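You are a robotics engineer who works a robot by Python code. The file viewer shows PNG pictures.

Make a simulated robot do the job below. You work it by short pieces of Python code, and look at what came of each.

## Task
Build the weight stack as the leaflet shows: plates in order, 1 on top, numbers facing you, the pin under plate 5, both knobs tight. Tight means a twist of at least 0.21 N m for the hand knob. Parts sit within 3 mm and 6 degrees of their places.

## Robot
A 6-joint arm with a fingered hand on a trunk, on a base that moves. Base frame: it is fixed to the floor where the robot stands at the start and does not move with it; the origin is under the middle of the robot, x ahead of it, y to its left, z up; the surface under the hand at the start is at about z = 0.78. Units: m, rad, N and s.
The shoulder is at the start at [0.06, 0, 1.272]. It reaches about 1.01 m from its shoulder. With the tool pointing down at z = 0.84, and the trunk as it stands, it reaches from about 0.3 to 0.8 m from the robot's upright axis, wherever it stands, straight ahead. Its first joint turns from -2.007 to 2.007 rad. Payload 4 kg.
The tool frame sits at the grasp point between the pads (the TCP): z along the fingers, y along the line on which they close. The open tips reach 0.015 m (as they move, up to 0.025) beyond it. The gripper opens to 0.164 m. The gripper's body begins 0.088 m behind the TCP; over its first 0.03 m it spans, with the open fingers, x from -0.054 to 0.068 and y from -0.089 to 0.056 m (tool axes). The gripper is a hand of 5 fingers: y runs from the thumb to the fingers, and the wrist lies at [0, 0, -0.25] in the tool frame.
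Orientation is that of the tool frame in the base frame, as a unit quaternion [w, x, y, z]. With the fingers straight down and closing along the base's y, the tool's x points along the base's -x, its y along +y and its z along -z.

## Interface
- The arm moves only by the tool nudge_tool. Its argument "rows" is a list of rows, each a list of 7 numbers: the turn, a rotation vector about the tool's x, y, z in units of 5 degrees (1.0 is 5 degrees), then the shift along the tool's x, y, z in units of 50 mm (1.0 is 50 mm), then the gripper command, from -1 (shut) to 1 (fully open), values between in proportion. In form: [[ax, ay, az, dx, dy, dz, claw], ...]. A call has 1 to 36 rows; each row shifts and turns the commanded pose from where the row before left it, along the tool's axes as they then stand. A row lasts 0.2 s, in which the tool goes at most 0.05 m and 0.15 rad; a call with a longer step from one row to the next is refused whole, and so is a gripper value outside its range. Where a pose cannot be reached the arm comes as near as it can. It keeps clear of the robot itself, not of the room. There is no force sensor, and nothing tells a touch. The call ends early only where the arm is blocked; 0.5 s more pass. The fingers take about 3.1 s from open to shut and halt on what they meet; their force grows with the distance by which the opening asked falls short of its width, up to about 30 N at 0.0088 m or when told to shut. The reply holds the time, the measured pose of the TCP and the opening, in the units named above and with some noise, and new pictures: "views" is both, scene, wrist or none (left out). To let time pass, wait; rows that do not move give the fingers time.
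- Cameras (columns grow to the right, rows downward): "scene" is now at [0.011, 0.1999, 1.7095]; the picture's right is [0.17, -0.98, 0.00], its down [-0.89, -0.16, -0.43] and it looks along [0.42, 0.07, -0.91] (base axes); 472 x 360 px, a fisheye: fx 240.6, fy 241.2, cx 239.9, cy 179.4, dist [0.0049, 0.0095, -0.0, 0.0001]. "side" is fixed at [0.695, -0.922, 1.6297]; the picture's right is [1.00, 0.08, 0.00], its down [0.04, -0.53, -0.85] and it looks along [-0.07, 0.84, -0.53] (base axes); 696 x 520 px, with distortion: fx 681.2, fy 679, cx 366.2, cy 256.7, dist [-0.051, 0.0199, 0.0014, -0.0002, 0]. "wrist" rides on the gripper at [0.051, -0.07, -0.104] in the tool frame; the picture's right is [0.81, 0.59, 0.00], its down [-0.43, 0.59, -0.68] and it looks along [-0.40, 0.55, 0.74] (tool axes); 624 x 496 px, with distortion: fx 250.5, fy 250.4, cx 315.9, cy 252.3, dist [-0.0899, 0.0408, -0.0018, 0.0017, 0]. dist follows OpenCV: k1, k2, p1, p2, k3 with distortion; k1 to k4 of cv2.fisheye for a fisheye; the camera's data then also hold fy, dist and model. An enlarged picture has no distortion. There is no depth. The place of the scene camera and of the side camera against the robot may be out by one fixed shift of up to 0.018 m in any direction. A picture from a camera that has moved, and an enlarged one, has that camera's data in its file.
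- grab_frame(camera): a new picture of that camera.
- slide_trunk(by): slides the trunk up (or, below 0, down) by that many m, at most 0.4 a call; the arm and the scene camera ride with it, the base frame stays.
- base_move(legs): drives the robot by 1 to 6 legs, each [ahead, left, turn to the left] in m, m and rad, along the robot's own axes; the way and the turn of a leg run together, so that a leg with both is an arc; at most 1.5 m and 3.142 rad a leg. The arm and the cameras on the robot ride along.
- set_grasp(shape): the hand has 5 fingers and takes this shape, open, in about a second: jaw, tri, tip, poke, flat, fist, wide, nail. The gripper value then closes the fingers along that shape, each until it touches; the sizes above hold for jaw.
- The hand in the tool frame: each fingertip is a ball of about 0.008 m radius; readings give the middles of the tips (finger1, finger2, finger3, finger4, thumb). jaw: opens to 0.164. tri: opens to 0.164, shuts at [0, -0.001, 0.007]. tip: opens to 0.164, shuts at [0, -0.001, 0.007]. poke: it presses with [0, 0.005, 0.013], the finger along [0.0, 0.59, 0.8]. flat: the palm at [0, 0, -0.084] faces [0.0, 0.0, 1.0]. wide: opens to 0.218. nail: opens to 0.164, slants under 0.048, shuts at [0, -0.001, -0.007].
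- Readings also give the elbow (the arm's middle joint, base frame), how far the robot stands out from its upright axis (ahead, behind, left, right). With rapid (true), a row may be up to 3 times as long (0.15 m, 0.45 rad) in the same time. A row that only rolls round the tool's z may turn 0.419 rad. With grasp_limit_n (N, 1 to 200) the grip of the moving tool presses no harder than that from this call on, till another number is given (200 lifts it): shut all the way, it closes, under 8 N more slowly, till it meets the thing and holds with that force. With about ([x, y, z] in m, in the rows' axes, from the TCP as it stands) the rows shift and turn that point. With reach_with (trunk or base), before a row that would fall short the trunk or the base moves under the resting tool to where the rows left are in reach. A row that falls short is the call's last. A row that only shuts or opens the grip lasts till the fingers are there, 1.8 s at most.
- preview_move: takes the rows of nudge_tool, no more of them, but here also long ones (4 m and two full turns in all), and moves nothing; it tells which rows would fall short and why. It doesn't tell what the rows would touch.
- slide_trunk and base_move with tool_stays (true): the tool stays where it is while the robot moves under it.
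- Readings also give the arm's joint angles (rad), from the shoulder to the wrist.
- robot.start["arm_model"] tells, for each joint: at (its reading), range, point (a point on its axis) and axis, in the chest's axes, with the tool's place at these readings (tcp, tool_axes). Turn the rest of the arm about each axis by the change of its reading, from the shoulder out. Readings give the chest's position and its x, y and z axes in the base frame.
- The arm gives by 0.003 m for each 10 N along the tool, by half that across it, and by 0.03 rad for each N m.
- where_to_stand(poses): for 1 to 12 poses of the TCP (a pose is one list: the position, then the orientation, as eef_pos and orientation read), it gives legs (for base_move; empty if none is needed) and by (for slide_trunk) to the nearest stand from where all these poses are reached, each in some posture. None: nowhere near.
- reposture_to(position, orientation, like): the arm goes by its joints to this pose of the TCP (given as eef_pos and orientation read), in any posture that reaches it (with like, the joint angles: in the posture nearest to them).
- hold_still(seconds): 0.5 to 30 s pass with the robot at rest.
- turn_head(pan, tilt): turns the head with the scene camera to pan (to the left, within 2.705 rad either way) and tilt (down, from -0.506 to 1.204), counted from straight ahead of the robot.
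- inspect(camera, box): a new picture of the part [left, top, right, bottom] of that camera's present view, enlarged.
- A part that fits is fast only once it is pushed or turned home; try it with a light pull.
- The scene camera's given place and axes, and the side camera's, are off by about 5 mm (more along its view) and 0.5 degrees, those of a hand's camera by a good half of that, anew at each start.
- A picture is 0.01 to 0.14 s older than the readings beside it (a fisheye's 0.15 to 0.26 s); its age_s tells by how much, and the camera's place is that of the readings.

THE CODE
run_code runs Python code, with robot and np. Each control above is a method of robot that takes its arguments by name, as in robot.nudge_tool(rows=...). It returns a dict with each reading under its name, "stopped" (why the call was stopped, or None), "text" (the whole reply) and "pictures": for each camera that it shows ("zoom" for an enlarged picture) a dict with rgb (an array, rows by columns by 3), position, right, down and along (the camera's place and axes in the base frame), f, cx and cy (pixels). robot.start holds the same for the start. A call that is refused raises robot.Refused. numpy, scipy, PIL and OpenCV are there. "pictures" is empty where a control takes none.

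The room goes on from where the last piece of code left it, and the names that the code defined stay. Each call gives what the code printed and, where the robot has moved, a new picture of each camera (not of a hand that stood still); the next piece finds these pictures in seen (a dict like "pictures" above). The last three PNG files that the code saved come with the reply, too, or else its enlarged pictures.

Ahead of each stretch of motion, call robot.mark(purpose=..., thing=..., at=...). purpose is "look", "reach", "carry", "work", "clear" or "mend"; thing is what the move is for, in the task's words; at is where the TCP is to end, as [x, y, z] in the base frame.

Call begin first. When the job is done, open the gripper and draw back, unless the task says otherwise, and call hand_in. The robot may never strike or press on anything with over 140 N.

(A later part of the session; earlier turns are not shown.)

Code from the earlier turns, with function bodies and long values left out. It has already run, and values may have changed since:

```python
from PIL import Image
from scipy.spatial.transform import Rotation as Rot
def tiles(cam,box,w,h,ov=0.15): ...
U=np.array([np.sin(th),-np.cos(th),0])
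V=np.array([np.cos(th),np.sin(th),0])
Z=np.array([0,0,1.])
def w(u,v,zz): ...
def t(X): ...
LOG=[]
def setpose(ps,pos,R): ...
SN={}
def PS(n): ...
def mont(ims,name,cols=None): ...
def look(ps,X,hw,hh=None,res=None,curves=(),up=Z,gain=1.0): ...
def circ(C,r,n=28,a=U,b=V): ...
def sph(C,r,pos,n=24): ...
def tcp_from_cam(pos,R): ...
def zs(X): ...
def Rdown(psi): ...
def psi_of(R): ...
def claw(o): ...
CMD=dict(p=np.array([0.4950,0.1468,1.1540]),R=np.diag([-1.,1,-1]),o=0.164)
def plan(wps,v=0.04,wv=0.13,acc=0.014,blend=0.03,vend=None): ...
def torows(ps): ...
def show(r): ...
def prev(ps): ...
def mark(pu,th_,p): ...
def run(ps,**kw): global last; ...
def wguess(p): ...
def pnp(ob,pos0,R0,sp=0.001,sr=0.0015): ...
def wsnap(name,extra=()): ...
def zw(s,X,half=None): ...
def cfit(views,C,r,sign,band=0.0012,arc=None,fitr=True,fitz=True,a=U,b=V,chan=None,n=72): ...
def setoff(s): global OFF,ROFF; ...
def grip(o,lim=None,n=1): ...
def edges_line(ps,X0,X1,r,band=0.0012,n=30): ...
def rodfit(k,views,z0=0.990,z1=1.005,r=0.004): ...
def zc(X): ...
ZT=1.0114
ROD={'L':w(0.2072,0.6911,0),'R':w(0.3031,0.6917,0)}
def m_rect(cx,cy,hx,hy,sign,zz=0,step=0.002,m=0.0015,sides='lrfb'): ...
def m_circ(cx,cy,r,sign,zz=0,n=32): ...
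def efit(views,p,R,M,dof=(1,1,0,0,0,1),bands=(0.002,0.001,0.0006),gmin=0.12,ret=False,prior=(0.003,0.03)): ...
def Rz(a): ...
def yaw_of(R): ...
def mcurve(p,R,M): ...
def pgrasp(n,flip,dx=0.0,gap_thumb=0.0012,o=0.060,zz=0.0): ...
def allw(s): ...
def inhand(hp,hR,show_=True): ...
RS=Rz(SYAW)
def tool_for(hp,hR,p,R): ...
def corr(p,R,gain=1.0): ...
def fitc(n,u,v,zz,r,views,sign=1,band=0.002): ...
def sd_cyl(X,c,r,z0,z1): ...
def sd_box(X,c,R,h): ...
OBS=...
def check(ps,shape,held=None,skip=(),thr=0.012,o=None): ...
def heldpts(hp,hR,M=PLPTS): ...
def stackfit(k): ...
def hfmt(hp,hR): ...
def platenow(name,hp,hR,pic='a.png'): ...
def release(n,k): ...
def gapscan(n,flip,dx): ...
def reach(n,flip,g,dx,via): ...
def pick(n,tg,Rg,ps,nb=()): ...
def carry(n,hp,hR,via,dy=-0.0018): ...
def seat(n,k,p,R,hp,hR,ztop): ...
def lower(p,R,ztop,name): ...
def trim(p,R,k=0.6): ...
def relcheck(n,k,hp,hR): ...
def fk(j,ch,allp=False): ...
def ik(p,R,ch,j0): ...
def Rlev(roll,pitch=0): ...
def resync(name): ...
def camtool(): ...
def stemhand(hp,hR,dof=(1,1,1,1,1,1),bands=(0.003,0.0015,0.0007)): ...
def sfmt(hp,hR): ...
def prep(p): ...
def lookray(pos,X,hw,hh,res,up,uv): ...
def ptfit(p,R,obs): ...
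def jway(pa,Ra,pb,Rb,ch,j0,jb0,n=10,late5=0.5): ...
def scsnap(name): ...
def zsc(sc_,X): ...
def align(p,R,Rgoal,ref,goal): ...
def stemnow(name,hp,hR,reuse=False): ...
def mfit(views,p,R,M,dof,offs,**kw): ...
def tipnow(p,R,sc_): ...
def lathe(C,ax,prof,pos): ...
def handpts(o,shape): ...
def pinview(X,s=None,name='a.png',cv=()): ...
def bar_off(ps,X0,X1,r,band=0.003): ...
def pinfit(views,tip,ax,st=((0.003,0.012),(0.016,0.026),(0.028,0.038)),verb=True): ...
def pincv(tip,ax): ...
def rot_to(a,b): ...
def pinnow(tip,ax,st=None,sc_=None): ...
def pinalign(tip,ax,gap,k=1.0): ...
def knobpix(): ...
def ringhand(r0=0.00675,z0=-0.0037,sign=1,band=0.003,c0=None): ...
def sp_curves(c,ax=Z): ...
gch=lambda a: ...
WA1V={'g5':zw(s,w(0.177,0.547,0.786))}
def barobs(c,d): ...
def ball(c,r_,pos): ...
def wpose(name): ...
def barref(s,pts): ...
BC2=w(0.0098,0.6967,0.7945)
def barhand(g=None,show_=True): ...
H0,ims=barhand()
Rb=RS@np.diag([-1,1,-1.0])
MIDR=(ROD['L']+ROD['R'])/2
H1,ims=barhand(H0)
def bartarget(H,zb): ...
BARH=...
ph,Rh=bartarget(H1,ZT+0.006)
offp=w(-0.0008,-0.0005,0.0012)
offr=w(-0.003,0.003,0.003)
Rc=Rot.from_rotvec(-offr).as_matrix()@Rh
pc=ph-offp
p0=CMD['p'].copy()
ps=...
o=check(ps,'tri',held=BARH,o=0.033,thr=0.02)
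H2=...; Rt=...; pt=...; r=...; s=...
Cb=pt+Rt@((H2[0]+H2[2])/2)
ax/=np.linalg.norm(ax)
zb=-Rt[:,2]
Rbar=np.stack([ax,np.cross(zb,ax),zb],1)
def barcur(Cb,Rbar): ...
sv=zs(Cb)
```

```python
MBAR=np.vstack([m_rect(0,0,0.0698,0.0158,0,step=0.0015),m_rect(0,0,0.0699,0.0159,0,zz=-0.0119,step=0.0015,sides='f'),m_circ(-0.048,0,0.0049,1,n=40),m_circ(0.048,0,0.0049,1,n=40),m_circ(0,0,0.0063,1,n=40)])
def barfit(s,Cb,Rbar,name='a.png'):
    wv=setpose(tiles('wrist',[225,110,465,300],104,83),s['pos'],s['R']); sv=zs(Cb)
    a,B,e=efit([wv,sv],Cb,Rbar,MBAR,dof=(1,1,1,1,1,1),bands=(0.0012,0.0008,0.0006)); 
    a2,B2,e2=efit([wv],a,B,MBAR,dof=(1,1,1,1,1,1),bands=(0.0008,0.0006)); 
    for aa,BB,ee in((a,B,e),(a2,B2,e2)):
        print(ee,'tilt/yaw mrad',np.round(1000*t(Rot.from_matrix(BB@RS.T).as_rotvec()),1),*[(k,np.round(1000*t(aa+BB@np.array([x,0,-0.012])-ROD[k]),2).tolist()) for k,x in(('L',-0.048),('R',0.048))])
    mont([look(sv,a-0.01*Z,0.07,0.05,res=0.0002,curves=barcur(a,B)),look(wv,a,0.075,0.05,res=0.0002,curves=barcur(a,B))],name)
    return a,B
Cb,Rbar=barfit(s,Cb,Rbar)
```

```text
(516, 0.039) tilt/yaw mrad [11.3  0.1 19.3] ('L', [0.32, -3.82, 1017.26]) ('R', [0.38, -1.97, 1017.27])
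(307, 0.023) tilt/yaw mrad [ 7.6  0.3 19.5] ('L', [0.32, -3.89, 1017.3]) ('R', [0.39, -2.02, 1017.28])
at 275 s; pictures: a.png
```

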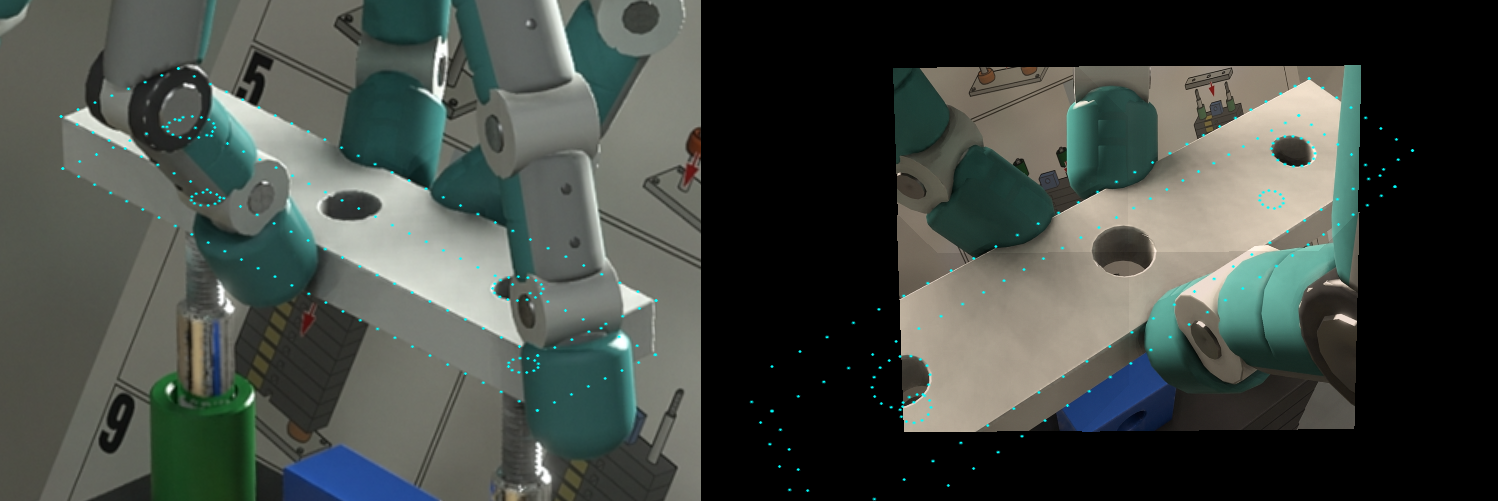

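```python
def trimbar(Cb,Rbar,dz,gain=1.0,tilt=0.0,v=0.003):
    yaw=Rot.from_matrix(Rbar@RS.T).as_rotvec(); dR=Rot.from_rotvec(-np.array([tilt*yaw[0],tilt*yaw[1],gain*yaw[2]])).as_matrix()
    cb=Cb-0.012*Rbar[:,2]; d=MIDR-cb; d[2]=0
    pt,Rt=tcp_from_cam(s['pos'],s['R']); p1=CMD['p']+gain*d+(dR-np.eye(3))@(pt-cb)
    return p1,dR@CMD['R']
p1,R1=trimbar(Cb,Rbar,0,gain=0.85,tilt=0.5)
r=run(plan([(p1-0.003*Z,R1,None,0.003)],acc=0.003))
s=wsnap('b8'); setoff(s); pt0,Rt0=pt,Rt; pt,Rt=tcp_from_cam(s['pos'],s['R'])
Cb=pt+Rt@Rt0.T@(Cb-pt0); Rbar=Rt@Rt0.T@Rbar
Cb,Rbar=barfit(s,Cb,Rbar)
```

```text
t 275.3 at [0.2566 0.6953 1.0281] psi 0.3 err mm [ 0.9 -1.1  1.9] mrad [-0.8  5.9  7.8] w 0.0327 stopped None j [-0.478, 0.911, 0.0, 1.049, 0.002, 1.183, -0.243] chest z 1.2103
b8 n 17 res 0.06 tcp [0.2548 0.6952 1.028 ] -cmd mm [-0.95 -1.22  1.86] mrad [-2.2  4.7  5.7]
OFF [-0.95 -1.22  1.86] [-2.2  4.7  5.7]
(514, 0.038) tilt/yaw mrad [ 8.1 -1.   1.5] ('L', [-0.45, 0.39, 1014.95]) ('R', [-0.36, 0.54, 1015.05])
(308, 0.02) tilt/yaw mrad [ 3.9 -0.1  2. ] ('L', [-0.44, 0.3, 1015.04]) ('R', [-0.34, 0.49, 1015.05])
at 275 s; pictures: scene, wrist, side, a.png
```

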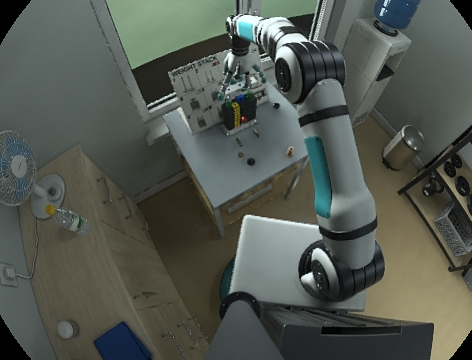

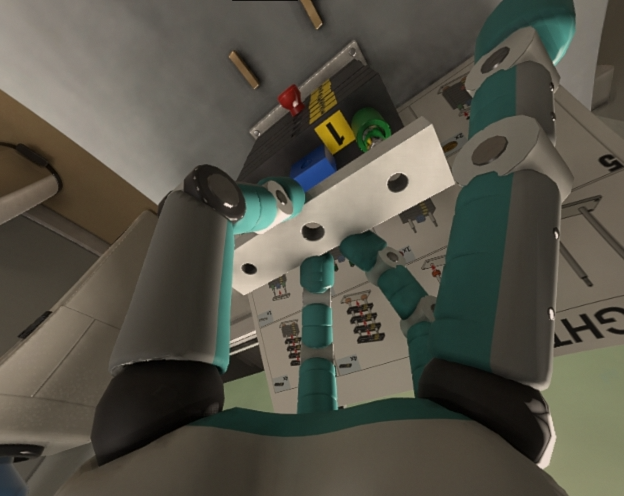

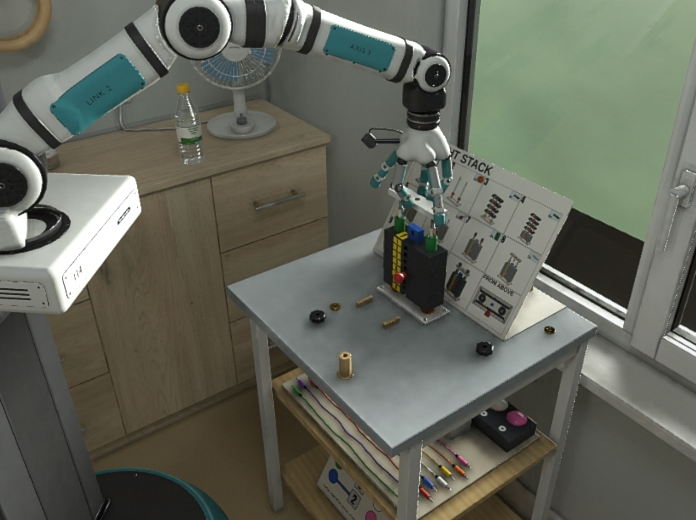

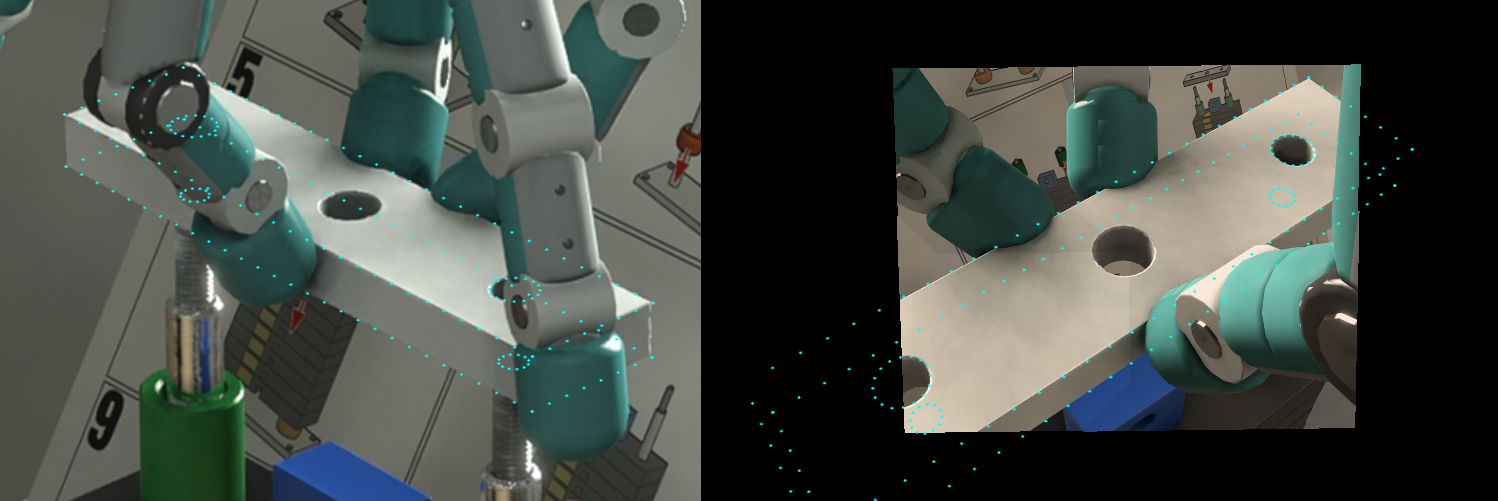

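```python
p1=CMD['p']+0.0004*U-0.0004*V
r=run(plan([(p1-0.001*Z,None,None,0.002),(p1-0.010*Z,None,None,0.0025)],acc=0.003,blend=0.001))
s=wsnap('b9'); setoff(s); pt0,Rt0=pt,Rt; pt,Rt=tcp_from_cam(s['pos'],s['R'])
Cb=pt+Rt@Rt0.T@(Cb-pt0); Rbar=Rt@Rt0.T@Rbar
Cb,Rbar=barfit(s,Cb,Rbar)
```

```text
t 276.8 at [0.2569 0.6956 1.0169] psi 0.3 err mm [ 0.8 -0.4  0.7] mrad [-0.8  5.9  7.8] w 0.0327 stopped None j [-0.476, 0.923, 0.0, 1.056, 0.002, 1.164, -0.244] chest z 1.2103
b9 n 14 res 0.04 tcp [0.2554 0.6952 1.0173] -cmd mm [-0.75 -0.87  1.08] mrad [-1.4  4.7  6.1]
OFF [-0.75 -0.87  1.08] [-1.4  4.7  6.1]
(512, 0.039) tilt/yaw mrad [ 7.7 -0.6  2.5] ('L', [0.15, 0.27, 1004.24]) ('R', [0.24, 0.52, 1004.3])
(309, 0.019) tilt/yaw mrad [ 4.6 -0.   2.9] ('L', [0.16, 0.23, 1004.25]) ('R', [0.25, 0.5, 1004.26])
at 277 s; pictures: scene, wrist, side, a.png
```

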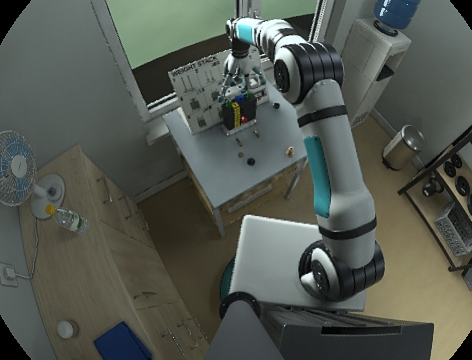

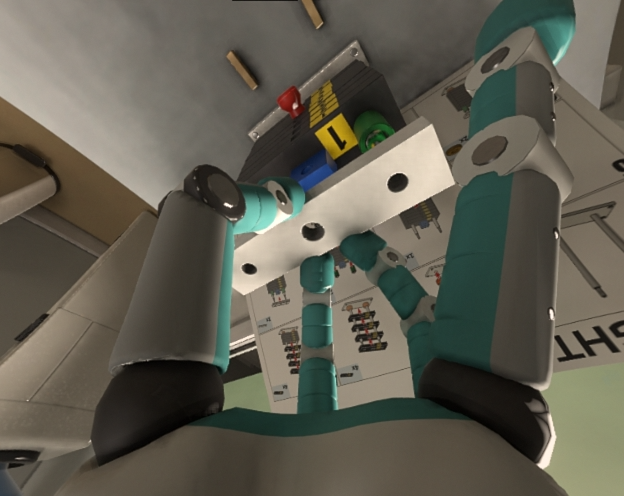

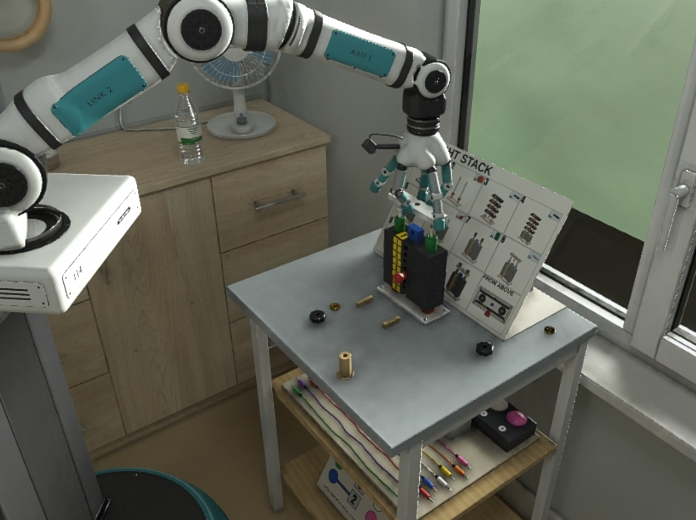

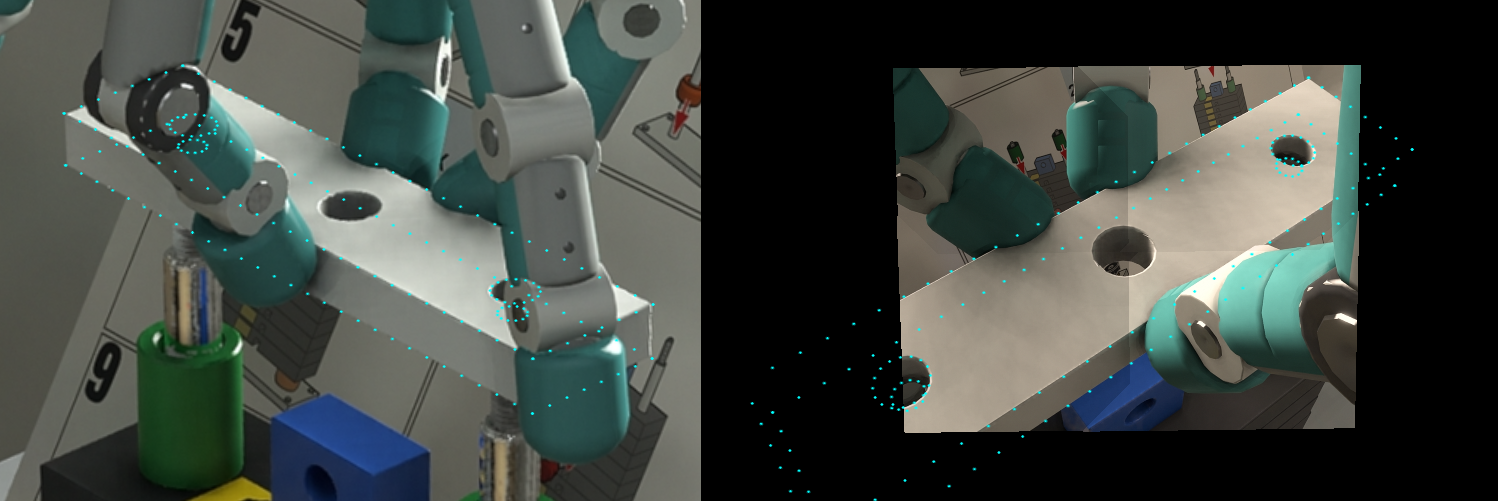

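```python
p1=CMD['p']-0.0001*U-0.0002*V
r=run(plan([(p1-0.0188*Z,None,None,0.004)],acc=0.003))
s=wsnap('b10'); setoff(s); pt0,Rt0=pt,Rt; pt,Rt=tcp_from_cam(s['pos'],s['R'])
Cb=pt+Rt@Rt0.T@(Cb-pt0); Rbar=Rt@Rt0.T@Rbar
Cb,Rbar=barfit(s,Cb,Rbar)
```

```text
t 278.4 at [0.2569 0.6948 1.    ] psi 0.3 err mm [ 0.9 -1.1  2.6] mrad [-0.8  5.9  7.8] w 0.0328 stopped None j [-0.476, 0.941, 0.0, 1.066, 0.002, 1.134, -0.246] chest z 1.2103
b10 n 14 res 0.04 tcp [0.2557 0.6946 1.0001] -cmd mm [-0.33 -1.2   2.68] mrad [-1.2  4.6  6. ]
OFF [-0.33 -1.2   2.68] [-1.2  4.6  6. ]
(497, 0.034) tilt/yaw mrad [ 5.1 -0.6  2.4] ('L', [0.44, -0.14, 987.05]) ('R', [0.54, 0.1, 987.11])
(290, 0.019) tilt/yaw mrad [2.6 0.8 3.2] ('L', [0.45, -0.22, 987.15]) ('R', [0.54, 0.08, 987.08])
at 278 s; pictures: scene, wrist, side, a.png
```

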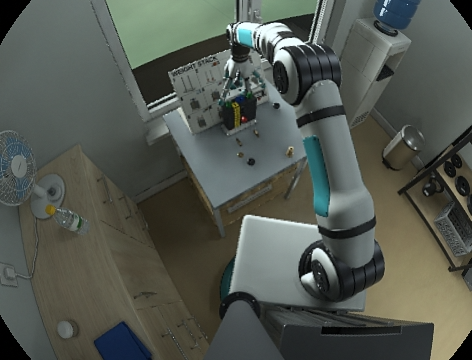

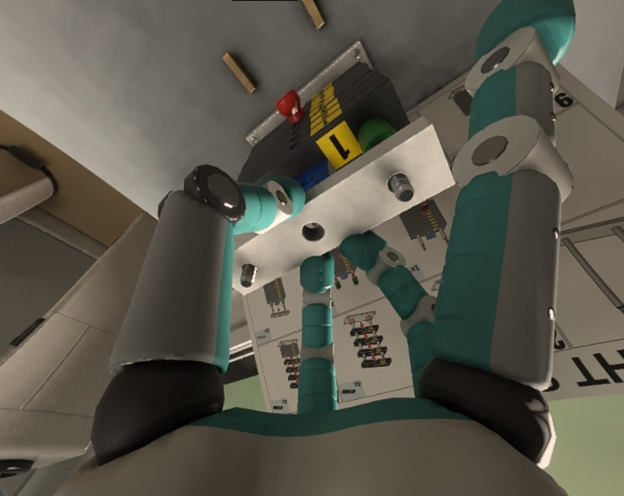

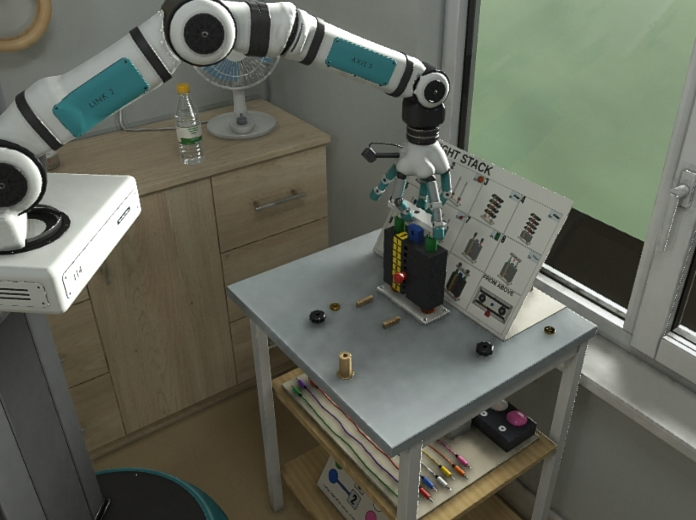

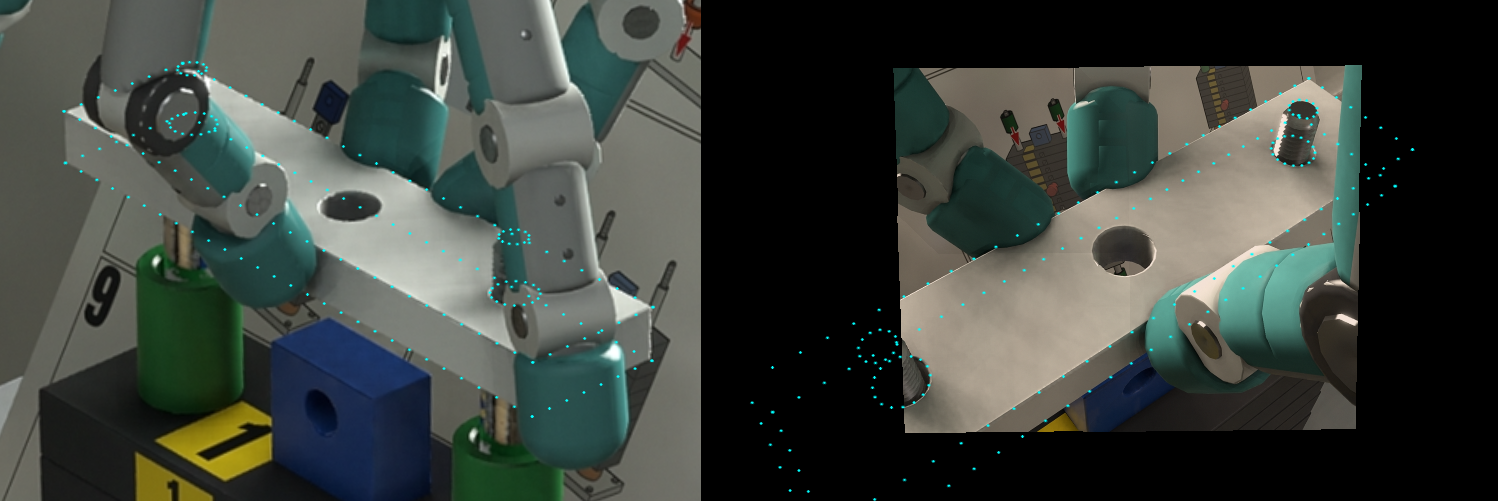

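```python
ZB=0.9991
sc_=scsnap('b10s')
X1=w(0.177,0.547,0.786); X2=w(0.505,0.84,0.786)
W1=dict(side=zs(X1),sc=zsc(sc_,X1),g5=WA1V['g5']); W2=dict(side=zs(X2),sc=zsc(sc_,X2))
mont([look(W1[k],X1,0.025,gain=1.3) for k in W1]+[look(W2[k],X2,0.04,gain=1.3) for k in W2],'a.png',3)
# leaflet steps 10..12
Lp=lambda u,z_: w(u,0.7408+0.008*u+0.5767*(z_-0.7825),z_)
ps_=[]
for nm in('w0','w1','w9','g5','g6','b7'):
    try: ps_+=PS(nm)
    except Exception as e: print(nm,e)
print([k for k in SN])
```

```text
b10s 27 8.592073321650551e-05
['side', 'sc0', 'w0', 'sc1', 'w1', 'w2', 'w3', 'w4', 'sc2', 'w5', 'w6', 'w7', 'sc3', 'w8', 'w9', 'w10', 'w11', 'sc4', 'w12', 'w13', 'w14', 'w15', 'w16', 'w17', 'w18', 'h6', 'h5', 'h4', 'h4b', 'h3', 'h2', 'h1', 's0', 's1', 's2', 's2c', 's3', 's3c', 's4c', 's5', 's5c', 's6', 's7c', 'p0', 'p1c', 'p2c', 'pc', 'g0', 'g1', 'g1s', 'g2', 'g3', 'g4', 'g5', 'g6', 'g7', 'g7s', 'b0', 'b2s', 'b7', 'b8', 'b9', 'b10', 'b10s']
at 278 s; pictures: a.png
```

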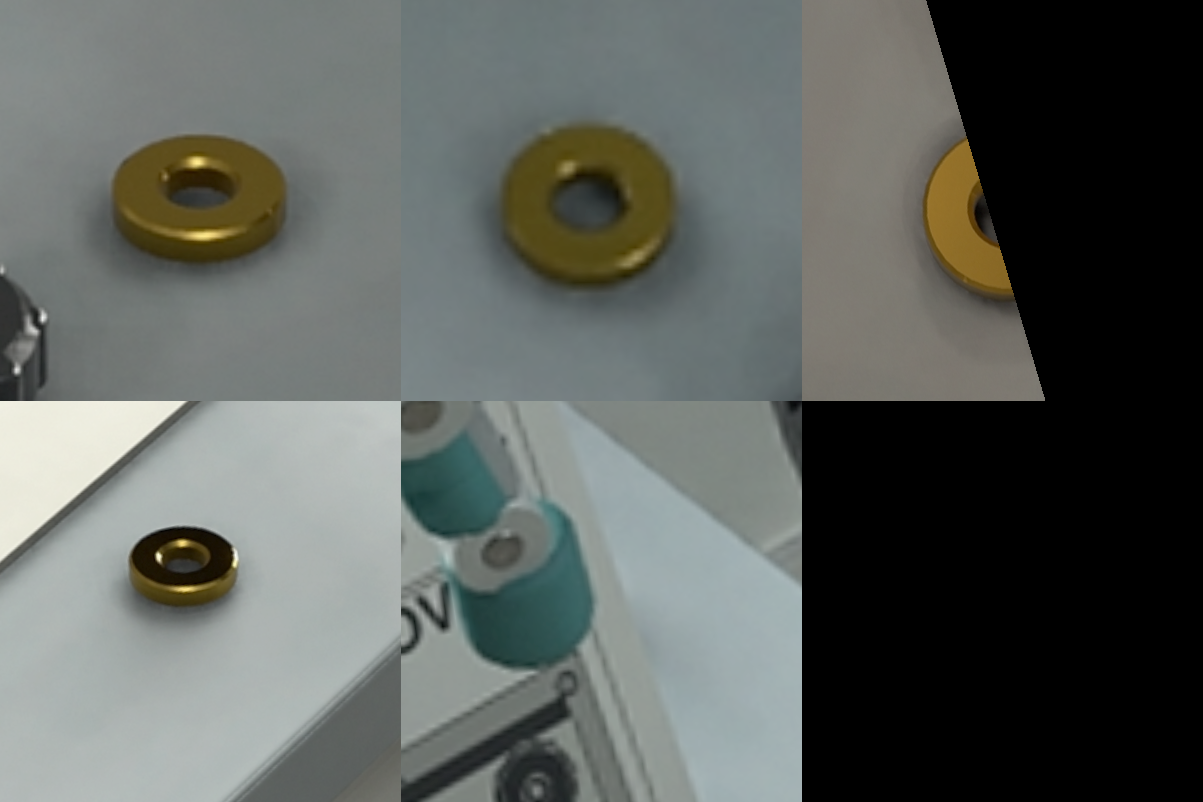

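```python
sat=lambda a:(a[...,0]+a[...,1])/2-a[...,2]
def wfit(vs,c,th=0.005):
    out=[]
    pos=[v_[0]['position'] for v_ in vs]
    far=[(lambda D,p=p:D@((c-p)*[1,1,0])/np.linalg.norm((c-p)[:2])>0.0) for p in pos]; near=[(lambda D,p=p:D@((c-p)*[1,1,0])/np.linalg.norm((c-p)[:2])<-0.0) for p in pos]
    for arc,z_ in((far,0.7825+th-0.0005),(near,0.783)):
        C=np.r_[c[:2],z_]
        for band in(0.003,0.001): C,rr,e=cfit(vs,C,0.011,0 if len(vs)==1 else -1,band=band,arc=arc,fitr=False,fitz=len(vs)>1,chan=sat if len(vs)>1 else None)
        print(np.round(t(C),4),round(e,3)); out.append(C)
    return out
a1=wfit([W1['side'],W1['sc']],X1); a2=wfit([W2['side']],w(0.498,0.839,0.786))
def wcur(c,th=0.005): return [circ(np.r_[c[:2],0.7825+th-0.0005],0.011,32),circ(np.r_[c[:2],0.783],0.011,32),circ(np.r_[c[:2],0.7825+th],0.005,16)]
c1=(a1[0]+a1[1])/2; c2=(a2[0]+a2[1])/2
Xe=w(0.464,0.80,0.83); ev=setpose(tiles('side',[480,190,600,345],116,86),SN['side']['pos'],SN['side']['R'])
edge=[np.array([Lp(0.4638,z_) for z_ in np.linspace(0.785,1.043,60)]),np.array([w(0.4638,v_,0.785) for v_ in np.linspace(0.745,0.92,40)])]
mont([look(W1['side'],c1,0.02,curves=wcur(c1)),look(W1['sc'],c1,0.02,curves=wcur(c1)),look(W2['side'],c2,0.02,curves=wcur(c2))],'a.png',3)
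z1=robot.inspect(camera='side',box=[440,180,620,360])['pictures']['zoom']; zz_=setpose([z1],SN['side']['pos'],SN['side']['R'])
Image.fromarray(look(zz_,w(0.464,0.83,0.88),0.16,0.18,res=0.0004,curves=edge)).save('b.png')
```

```text
[0.1754 0.5477 0.7867] 0.199
[0.176  0.5476 0.7836] 0.353
[0.4974 0.8447 0.787 ] 0.246
[0.4962 0.8434 0.783 ] 0.406
at 278 s; pictures: a.png, b.png
```

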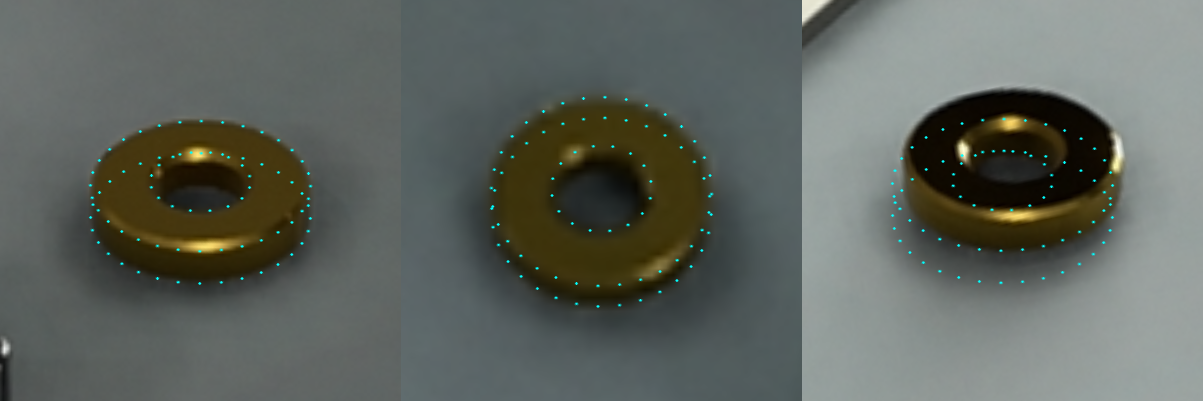

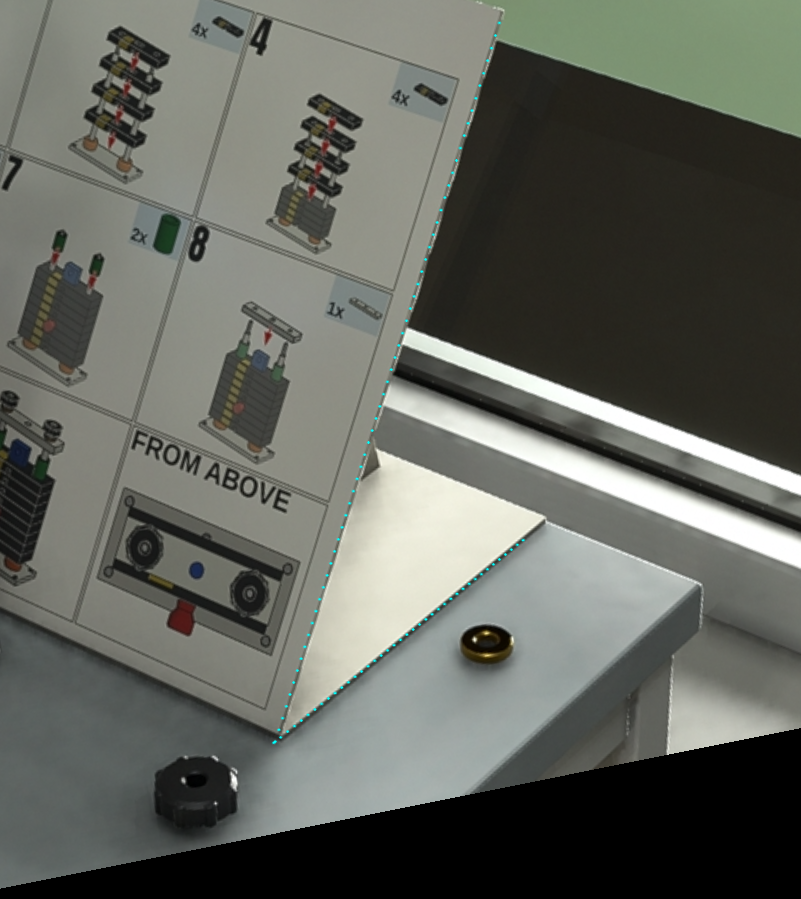

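```python
WA1=w(0.1757,0.5476,0.7875)
c=w(0.493,0.848,0.786); 
C,rr,e=cfit([W2['side']],np.r_[c[:2],0.7872],0.0108,1,band=0.002,arc=[lambda D:D@(c-SN['side']['pos'])*1>0.0 ],fitr=False,fitz=False); print('wa2',np.round(t(C),4),e); WA2=np.r_[C[:2],0.7875]
OBS['bar']=lambda X:sd_box(X,MIDR+(ZB-0.006)*Z,RS,np.array([0.07,0.016,0.006]))
p0=CMD['p'].copy(); pu=p0+0.045*Z-0.01*V
mark('clear','top bar',pu); grip(0.054)
ps=plan([(p0+0.025*Z,None,0.06,0.02),(pu,None,0.075)],blend=0.012); check(ps,'tri'); run(ps)
mark('reach','brass washer',WA1+0.005*Z)
last=robot.set_grasp(shape='nail'); LOG.append(last); CMD['o']=0.164; print(last['fingertips'])
Rw=Rdown(-32)
ps=plan([(w(0.20,0.565,1.03),Rdown(-20),0.125),(WA1+0.12*Z,Rw,0.075),(WA1+0.035*Z+0.001*U+0.002*V,Rw,0.033,0.02)],blend=0.03)
print(prev(ps)); o=check(ps,'nail',thr=0.02)
if min([v[0] for v in o.values()]+[1])>0.006:
    r=run(ps); print(r['fingertips'])
```

```text
wa2 [0.4949 0.8486 0.7872] 0.10198498044019892
t 280.1 at [0.2576 0.6954 0.9998] psi 0.3 err mm [ 1.6 -0.5  2.4] mrad [-0.8  5.9  7.8] w 0.0545 stopped None j [-0.476, 0.944, 0.0, 1.065, 0.002, 1.134, -0.246] chest z 1.2103
[[0.1099, -0.0358, -0.0093], [0.0212, 0.0276, 0.0068], [-0.0207, 0.0284, 0.0073], [-0.1123, -0.0363, -0.0102], [-0.0002, -0.0346, 0.0076]]
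4 rows; near: {'bar': (0.0075, 'f5', 0)}
t 281.4 at [0.2582 0.6866 1.0434] psi 0.3 err mm [2.2 0.8 1. ] mrad [-0.8  5.9  7.8] w 0.0738 stopped None j [-0.475, 0.86, 0.0, 1.096, 0.002, 1.185, -0.248] chest z 1.2103
[[0.1123, -0.036, -0.01], [0.0521, 0.0711, 0.007], [-0.0514, 0.0722, 0.0076], [-0.1131, -0.0361, -0.0113], [-0.0009, -0.0908, 0.0068]]
every row is in reach
fingertips at the last pose, as now bent (base frame): [[0.476, 0.332, 0.834], [0.592, 0.291, 0.817], [0.61, 0.188, 0.817], [0.513, 0.11, 0.835], [0.441, 0.213, 0.817]]
13 rows; near: {'rodR': (0.0145, 'f3', 2), 'rodL': (0.0136, 'f2', 2)}
t 285.4 at [0.1781 0.5478 0.8238] psi -31.4 err mm [ 1.4 -1.8  1.3] mrad [-6.2  1.1 10.8] w 0.0349 stopped None j [-0.557, 0.881, 0.0, 1.737, 0.005, 0.529, 0.384] chest z 1.2117
[[0.1127, -0.0373, -0.0107], [0.015, 0.0216, -0.0082], [-0.015, 0.0205, -0.009], [-0.111, -0.0361, -0.0092], [0.0002, -0.0264, -0.0068]]
at 285 s; pictures: scene, wrist, side
```

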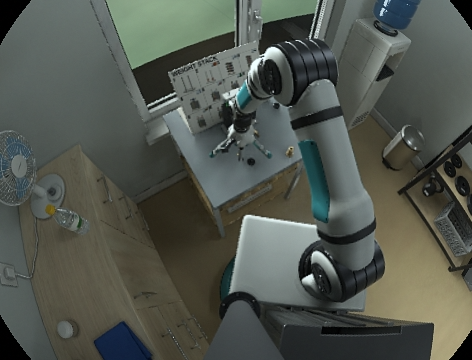

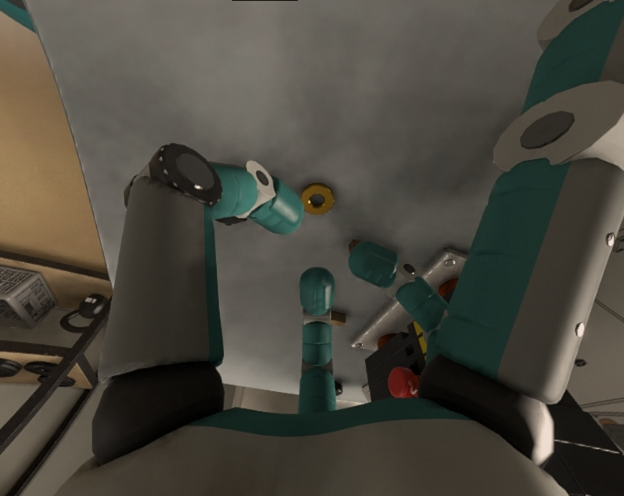

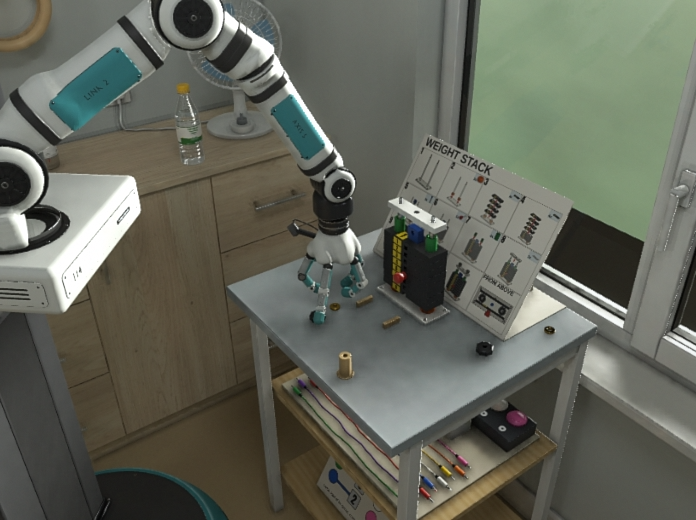

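```python
s=wsnap('n0'); setoff(s); pt,Rt=tcp_from_cam(s['pos'],s['R']); f=np.array(r['fingertips'])
wv=zw(s,WA1); 
C,rr,e=cfit([wv],WA1-0.0005*Z,0.011,-1,band=0.003,fitr=False,fitz=False,chan=sat,arc=[lambda D:D@(WA1-s['pos'])>0]); print('washer',np.round(t(C),4),e,'tool',np.round(1000*Rt.T@(C-pt),2))
sv=zs(pt); wv2=zw(s,pt+0.008*Z,(104,83))
mont([look(sv,pt+0.0*Z,0.06,res=0.00018,gain=1.3,curves=[ball(pt+Rt@x,0.008,sv[0]['position']) for x in f[[1,2,4]]]),look(wv2,pt+0.004*Z,0.05,res=0.00015,gain=1.3,curves=[ball(pt+Rt@x,0.008,s['pos']) for x in f[[1,2,4]]]+wcur(C))],'a.png')
```

```text
n0 n 0 res -1.00 tcp [0.1759 0.5478 0.8244] -cmd mm [-0.84 -1.79  1.91] mrad [-8.   2.9 10.2]
OFF [-0.84 -1.79  1.91] [-8.   2.9 10.2]
washer [0.1757 0.548  0.787 ] 0.04479383591478401 tool [ 0.31  0.36 37.4 ]
at 285 s; pictures: a.png
```

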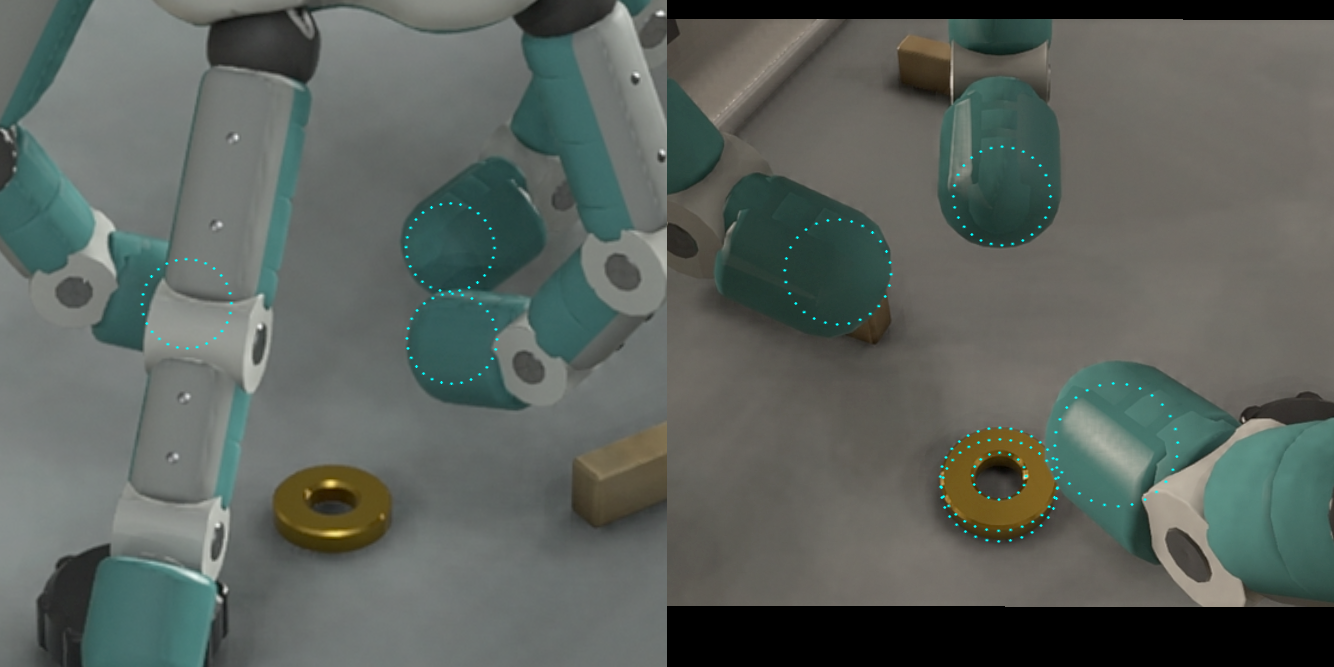

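```python
z0=fk(r['joint angles'],np.array(r['chest position']))[0][2]-CMD['p'][2]
p1=CMD['p']+0.0*U
r=run(plan([(p1-0.03*Z,None,None,0.012),(p1-0.0402*Z,None,None,0.003)],blend=0.002)); print(r['fingertips'])
print('give',1000*(fk(r['joint angles'],np.array(r['chest position']))[0][2]-CMD['p'][2]-z0))
s=wpose('n1'); pt,Rt=tcp_from_cam(s['pos'],s['R']); print(t(pt)); f=np.array(r['fingertips'])
sv=zs(WA1); wv2=zw(s,WA1,(104,83))
mont([look(sv,WA1+0.005*Z,0.05,res=0.00015,gain=1.3),look(wv2,WA1,0.045,res=0.000135,gain=1.5,curves=wcur(WA1))],'a.png')
```

```text
t 287.2 at [0.1771 0.549  0.7827] psi -31.4 err mm [ 0.4 -0.6  0.4] mrad [-8.5  2.8 10.8] w 0.0336 stopped None j [-0.555, 0.977, 0.0, 1.689, 0.005, 0.48, 0.382] chest z 1.2117
[[0.1127, -0.0373, -0.0107], [0.0155, 0.0199, -0.0078], [-0.015, 0.0205, -0.009], [-0.1129, -0.0376, -0.011], [0.0001, -0.025, -0.0069]]
give -0.09241626720091212
[0.17529356 0.54849855 0.78349638]
at 287 s; pictures: scene, wrist, side, a.png
```

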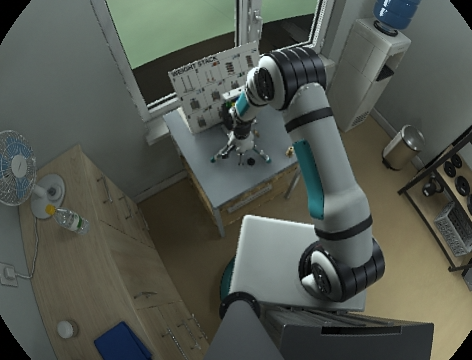

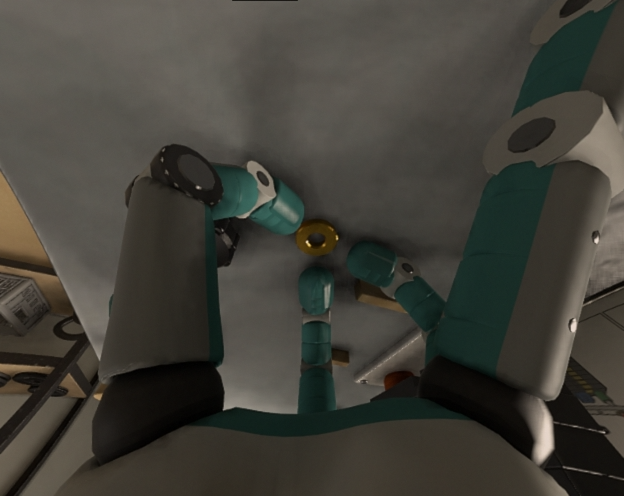

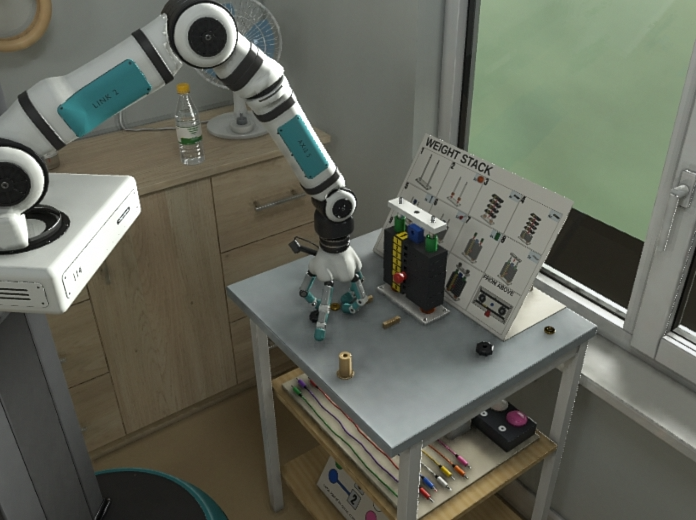

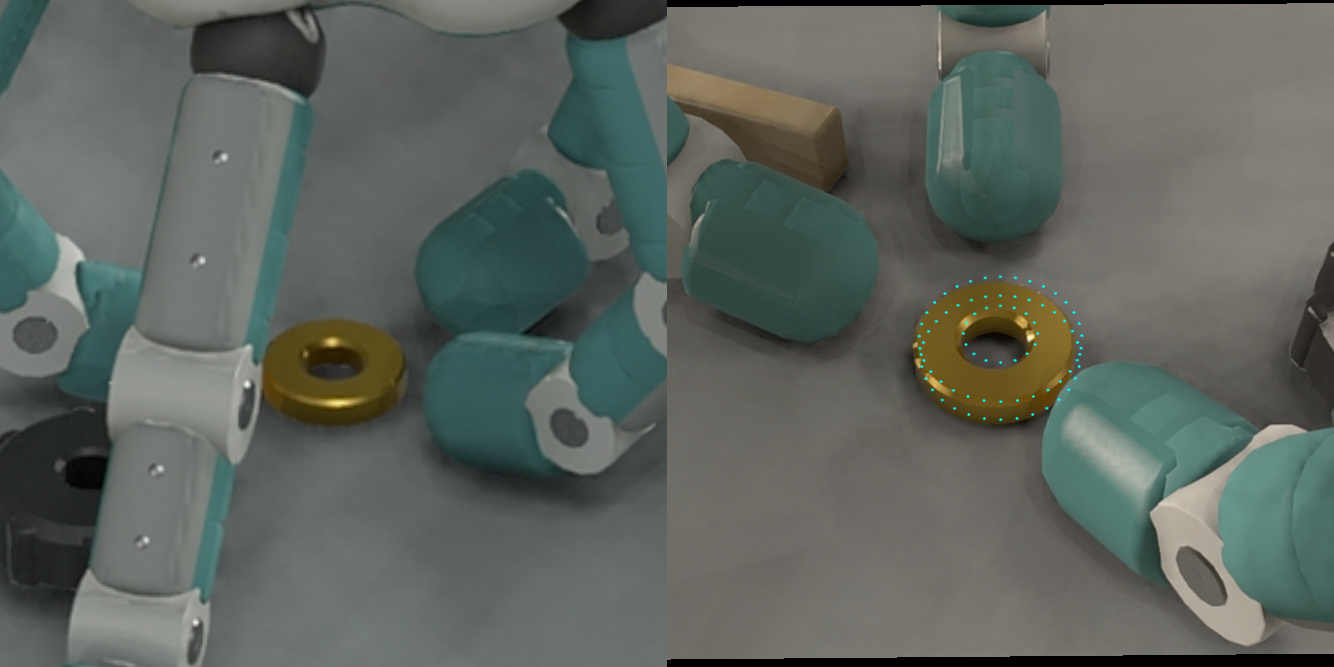

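```python
r=run([(CMD['p']-0.0025*Z,CMD['R'],CMD['o'])]); print(r['fingertips'])
gv=1000*(fk(r['joint angles'],np.array(r['chest position']))[0][2]-CMD['p'][2]-z0); print('give',gv)
r=grip(0.0,5)
print('give',1000*(fk(r['joint angles'],np.array(r['chest position']))[0][2]-CMD['p'][2]-z0))
s=wpose('n2'); pt,Rt=tcp_from_cam(s['pos'],s['R']); print(t(pt)); f=np.array(r['fingertips'])
sv=zs(WA1); wv2=zw(s,WA1,(78,62))
mont([look(sv,WA1+0.005*Z,0.04,res=0.00014,gain=1.3),look(wv2,WA1,0.035,res=0.00012,gain=1.5)],'a.png')
```

```text
t 287.6 at [0.1783 0.5489 0.7814] psi -31.4 err mm [ 1.6 -0.7  1.6] mrad [-6.2  1.1 10.8] w 0.0336 stopped None j [-0.555, 0.983, 0.0, 1.688, 0.005, 0.476, 0.382] chest z 1.2117
[[0.1127, -0.0373, -0.0107], [0.0155, 0.0199, -0.0078], [-0.015, 0.0205, -0.009], [-0.1129, -0.0376, -0.011], [0.0001, -0.025, -0.0069]]
give -0.5752925436359746
t 288.9 at [0.179  0.5488 0.7819] psi -31.4 err mm [ 2.3 -0.8  2.1] mrad [-6.2  1.1 10.8] w 0.0152 stopped None j [-0.555, 0.981, 0.0, 1.688, 0.005, 0.478, 0.382] chest z 1.2118
[[0.1102, -0.0357, -0.0091], [0.0099, 0.0132, -0.0075], [-0.009, 0.0118, -0.0066], [-0.1093, -0.0356, -0.0082], [0.0005, -0.0149, -0.0074]]
give 0.5920734253410664
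[0.17587061 0.54725764 0.78264899]
at 289 s; pictures: scene, wrist, side, a.png
```

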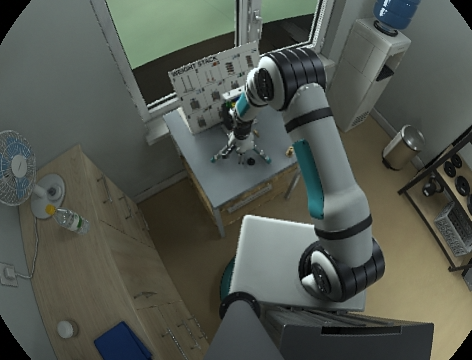

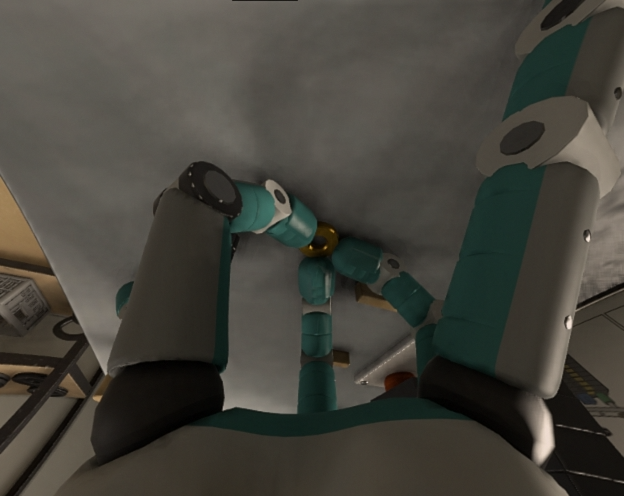

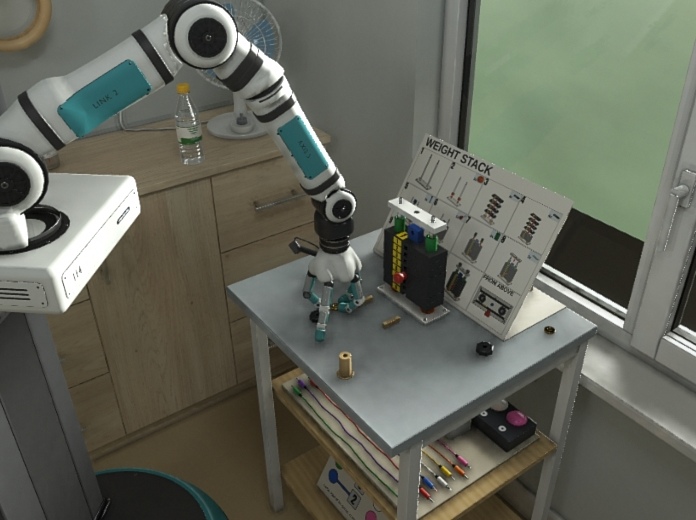

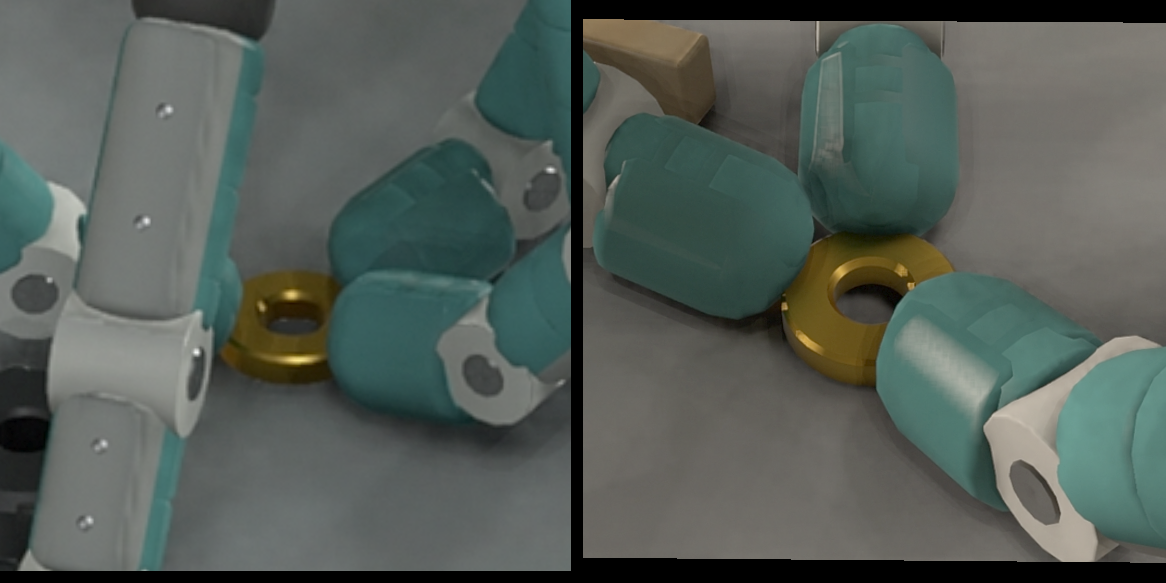

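```python
mark('carry','brass washer',ROD['L']+1.0*Z)
p0=CMD['p'].copy()
r=run([(p0+k*Z,CMD['R'],0.0) for k in(0.004,0.011,0.019,0.024)]); print(r['fingertips'])
s=wpose('n3'); pt,Rt=tcp_from_cam(s['pos'],s['R']); print(t(pt)); f=np.array(r['fingertips'])
sv=zs(pt); wv2=zw(s,pt,(78,62))
mont([look(sv,pt-0.005*Z,0.04,res=0.00014,gain=1.3),look(wv2,pt,0.035,res=0.00012,gain=1.5)],'a.png')
```

```text
t 290.1 at [0.1785 0.5467 0.8046] psi -31.4 err mm [ 1.8 -2.9  0.8] mrad [-6.2  1.1 10.8] w 0.0148 stopped None j [-0.555, 0.925, 0.0, 1.721, 0.005, 0.501, 0.382] chest z 1.2117
[[0.0947, -0.0297, 0.0011], [0.0099, 0.0132, -0.0075], [-0.0092, 0.0122, -0.0078], [-0.0965, -0.0317, 0.001], [0.0005, -0.0149, -0.0074]]
[0.17521597 0.54695871 0.80507297]
at 290 s; pictures: scene, wrist, side, a.png
```

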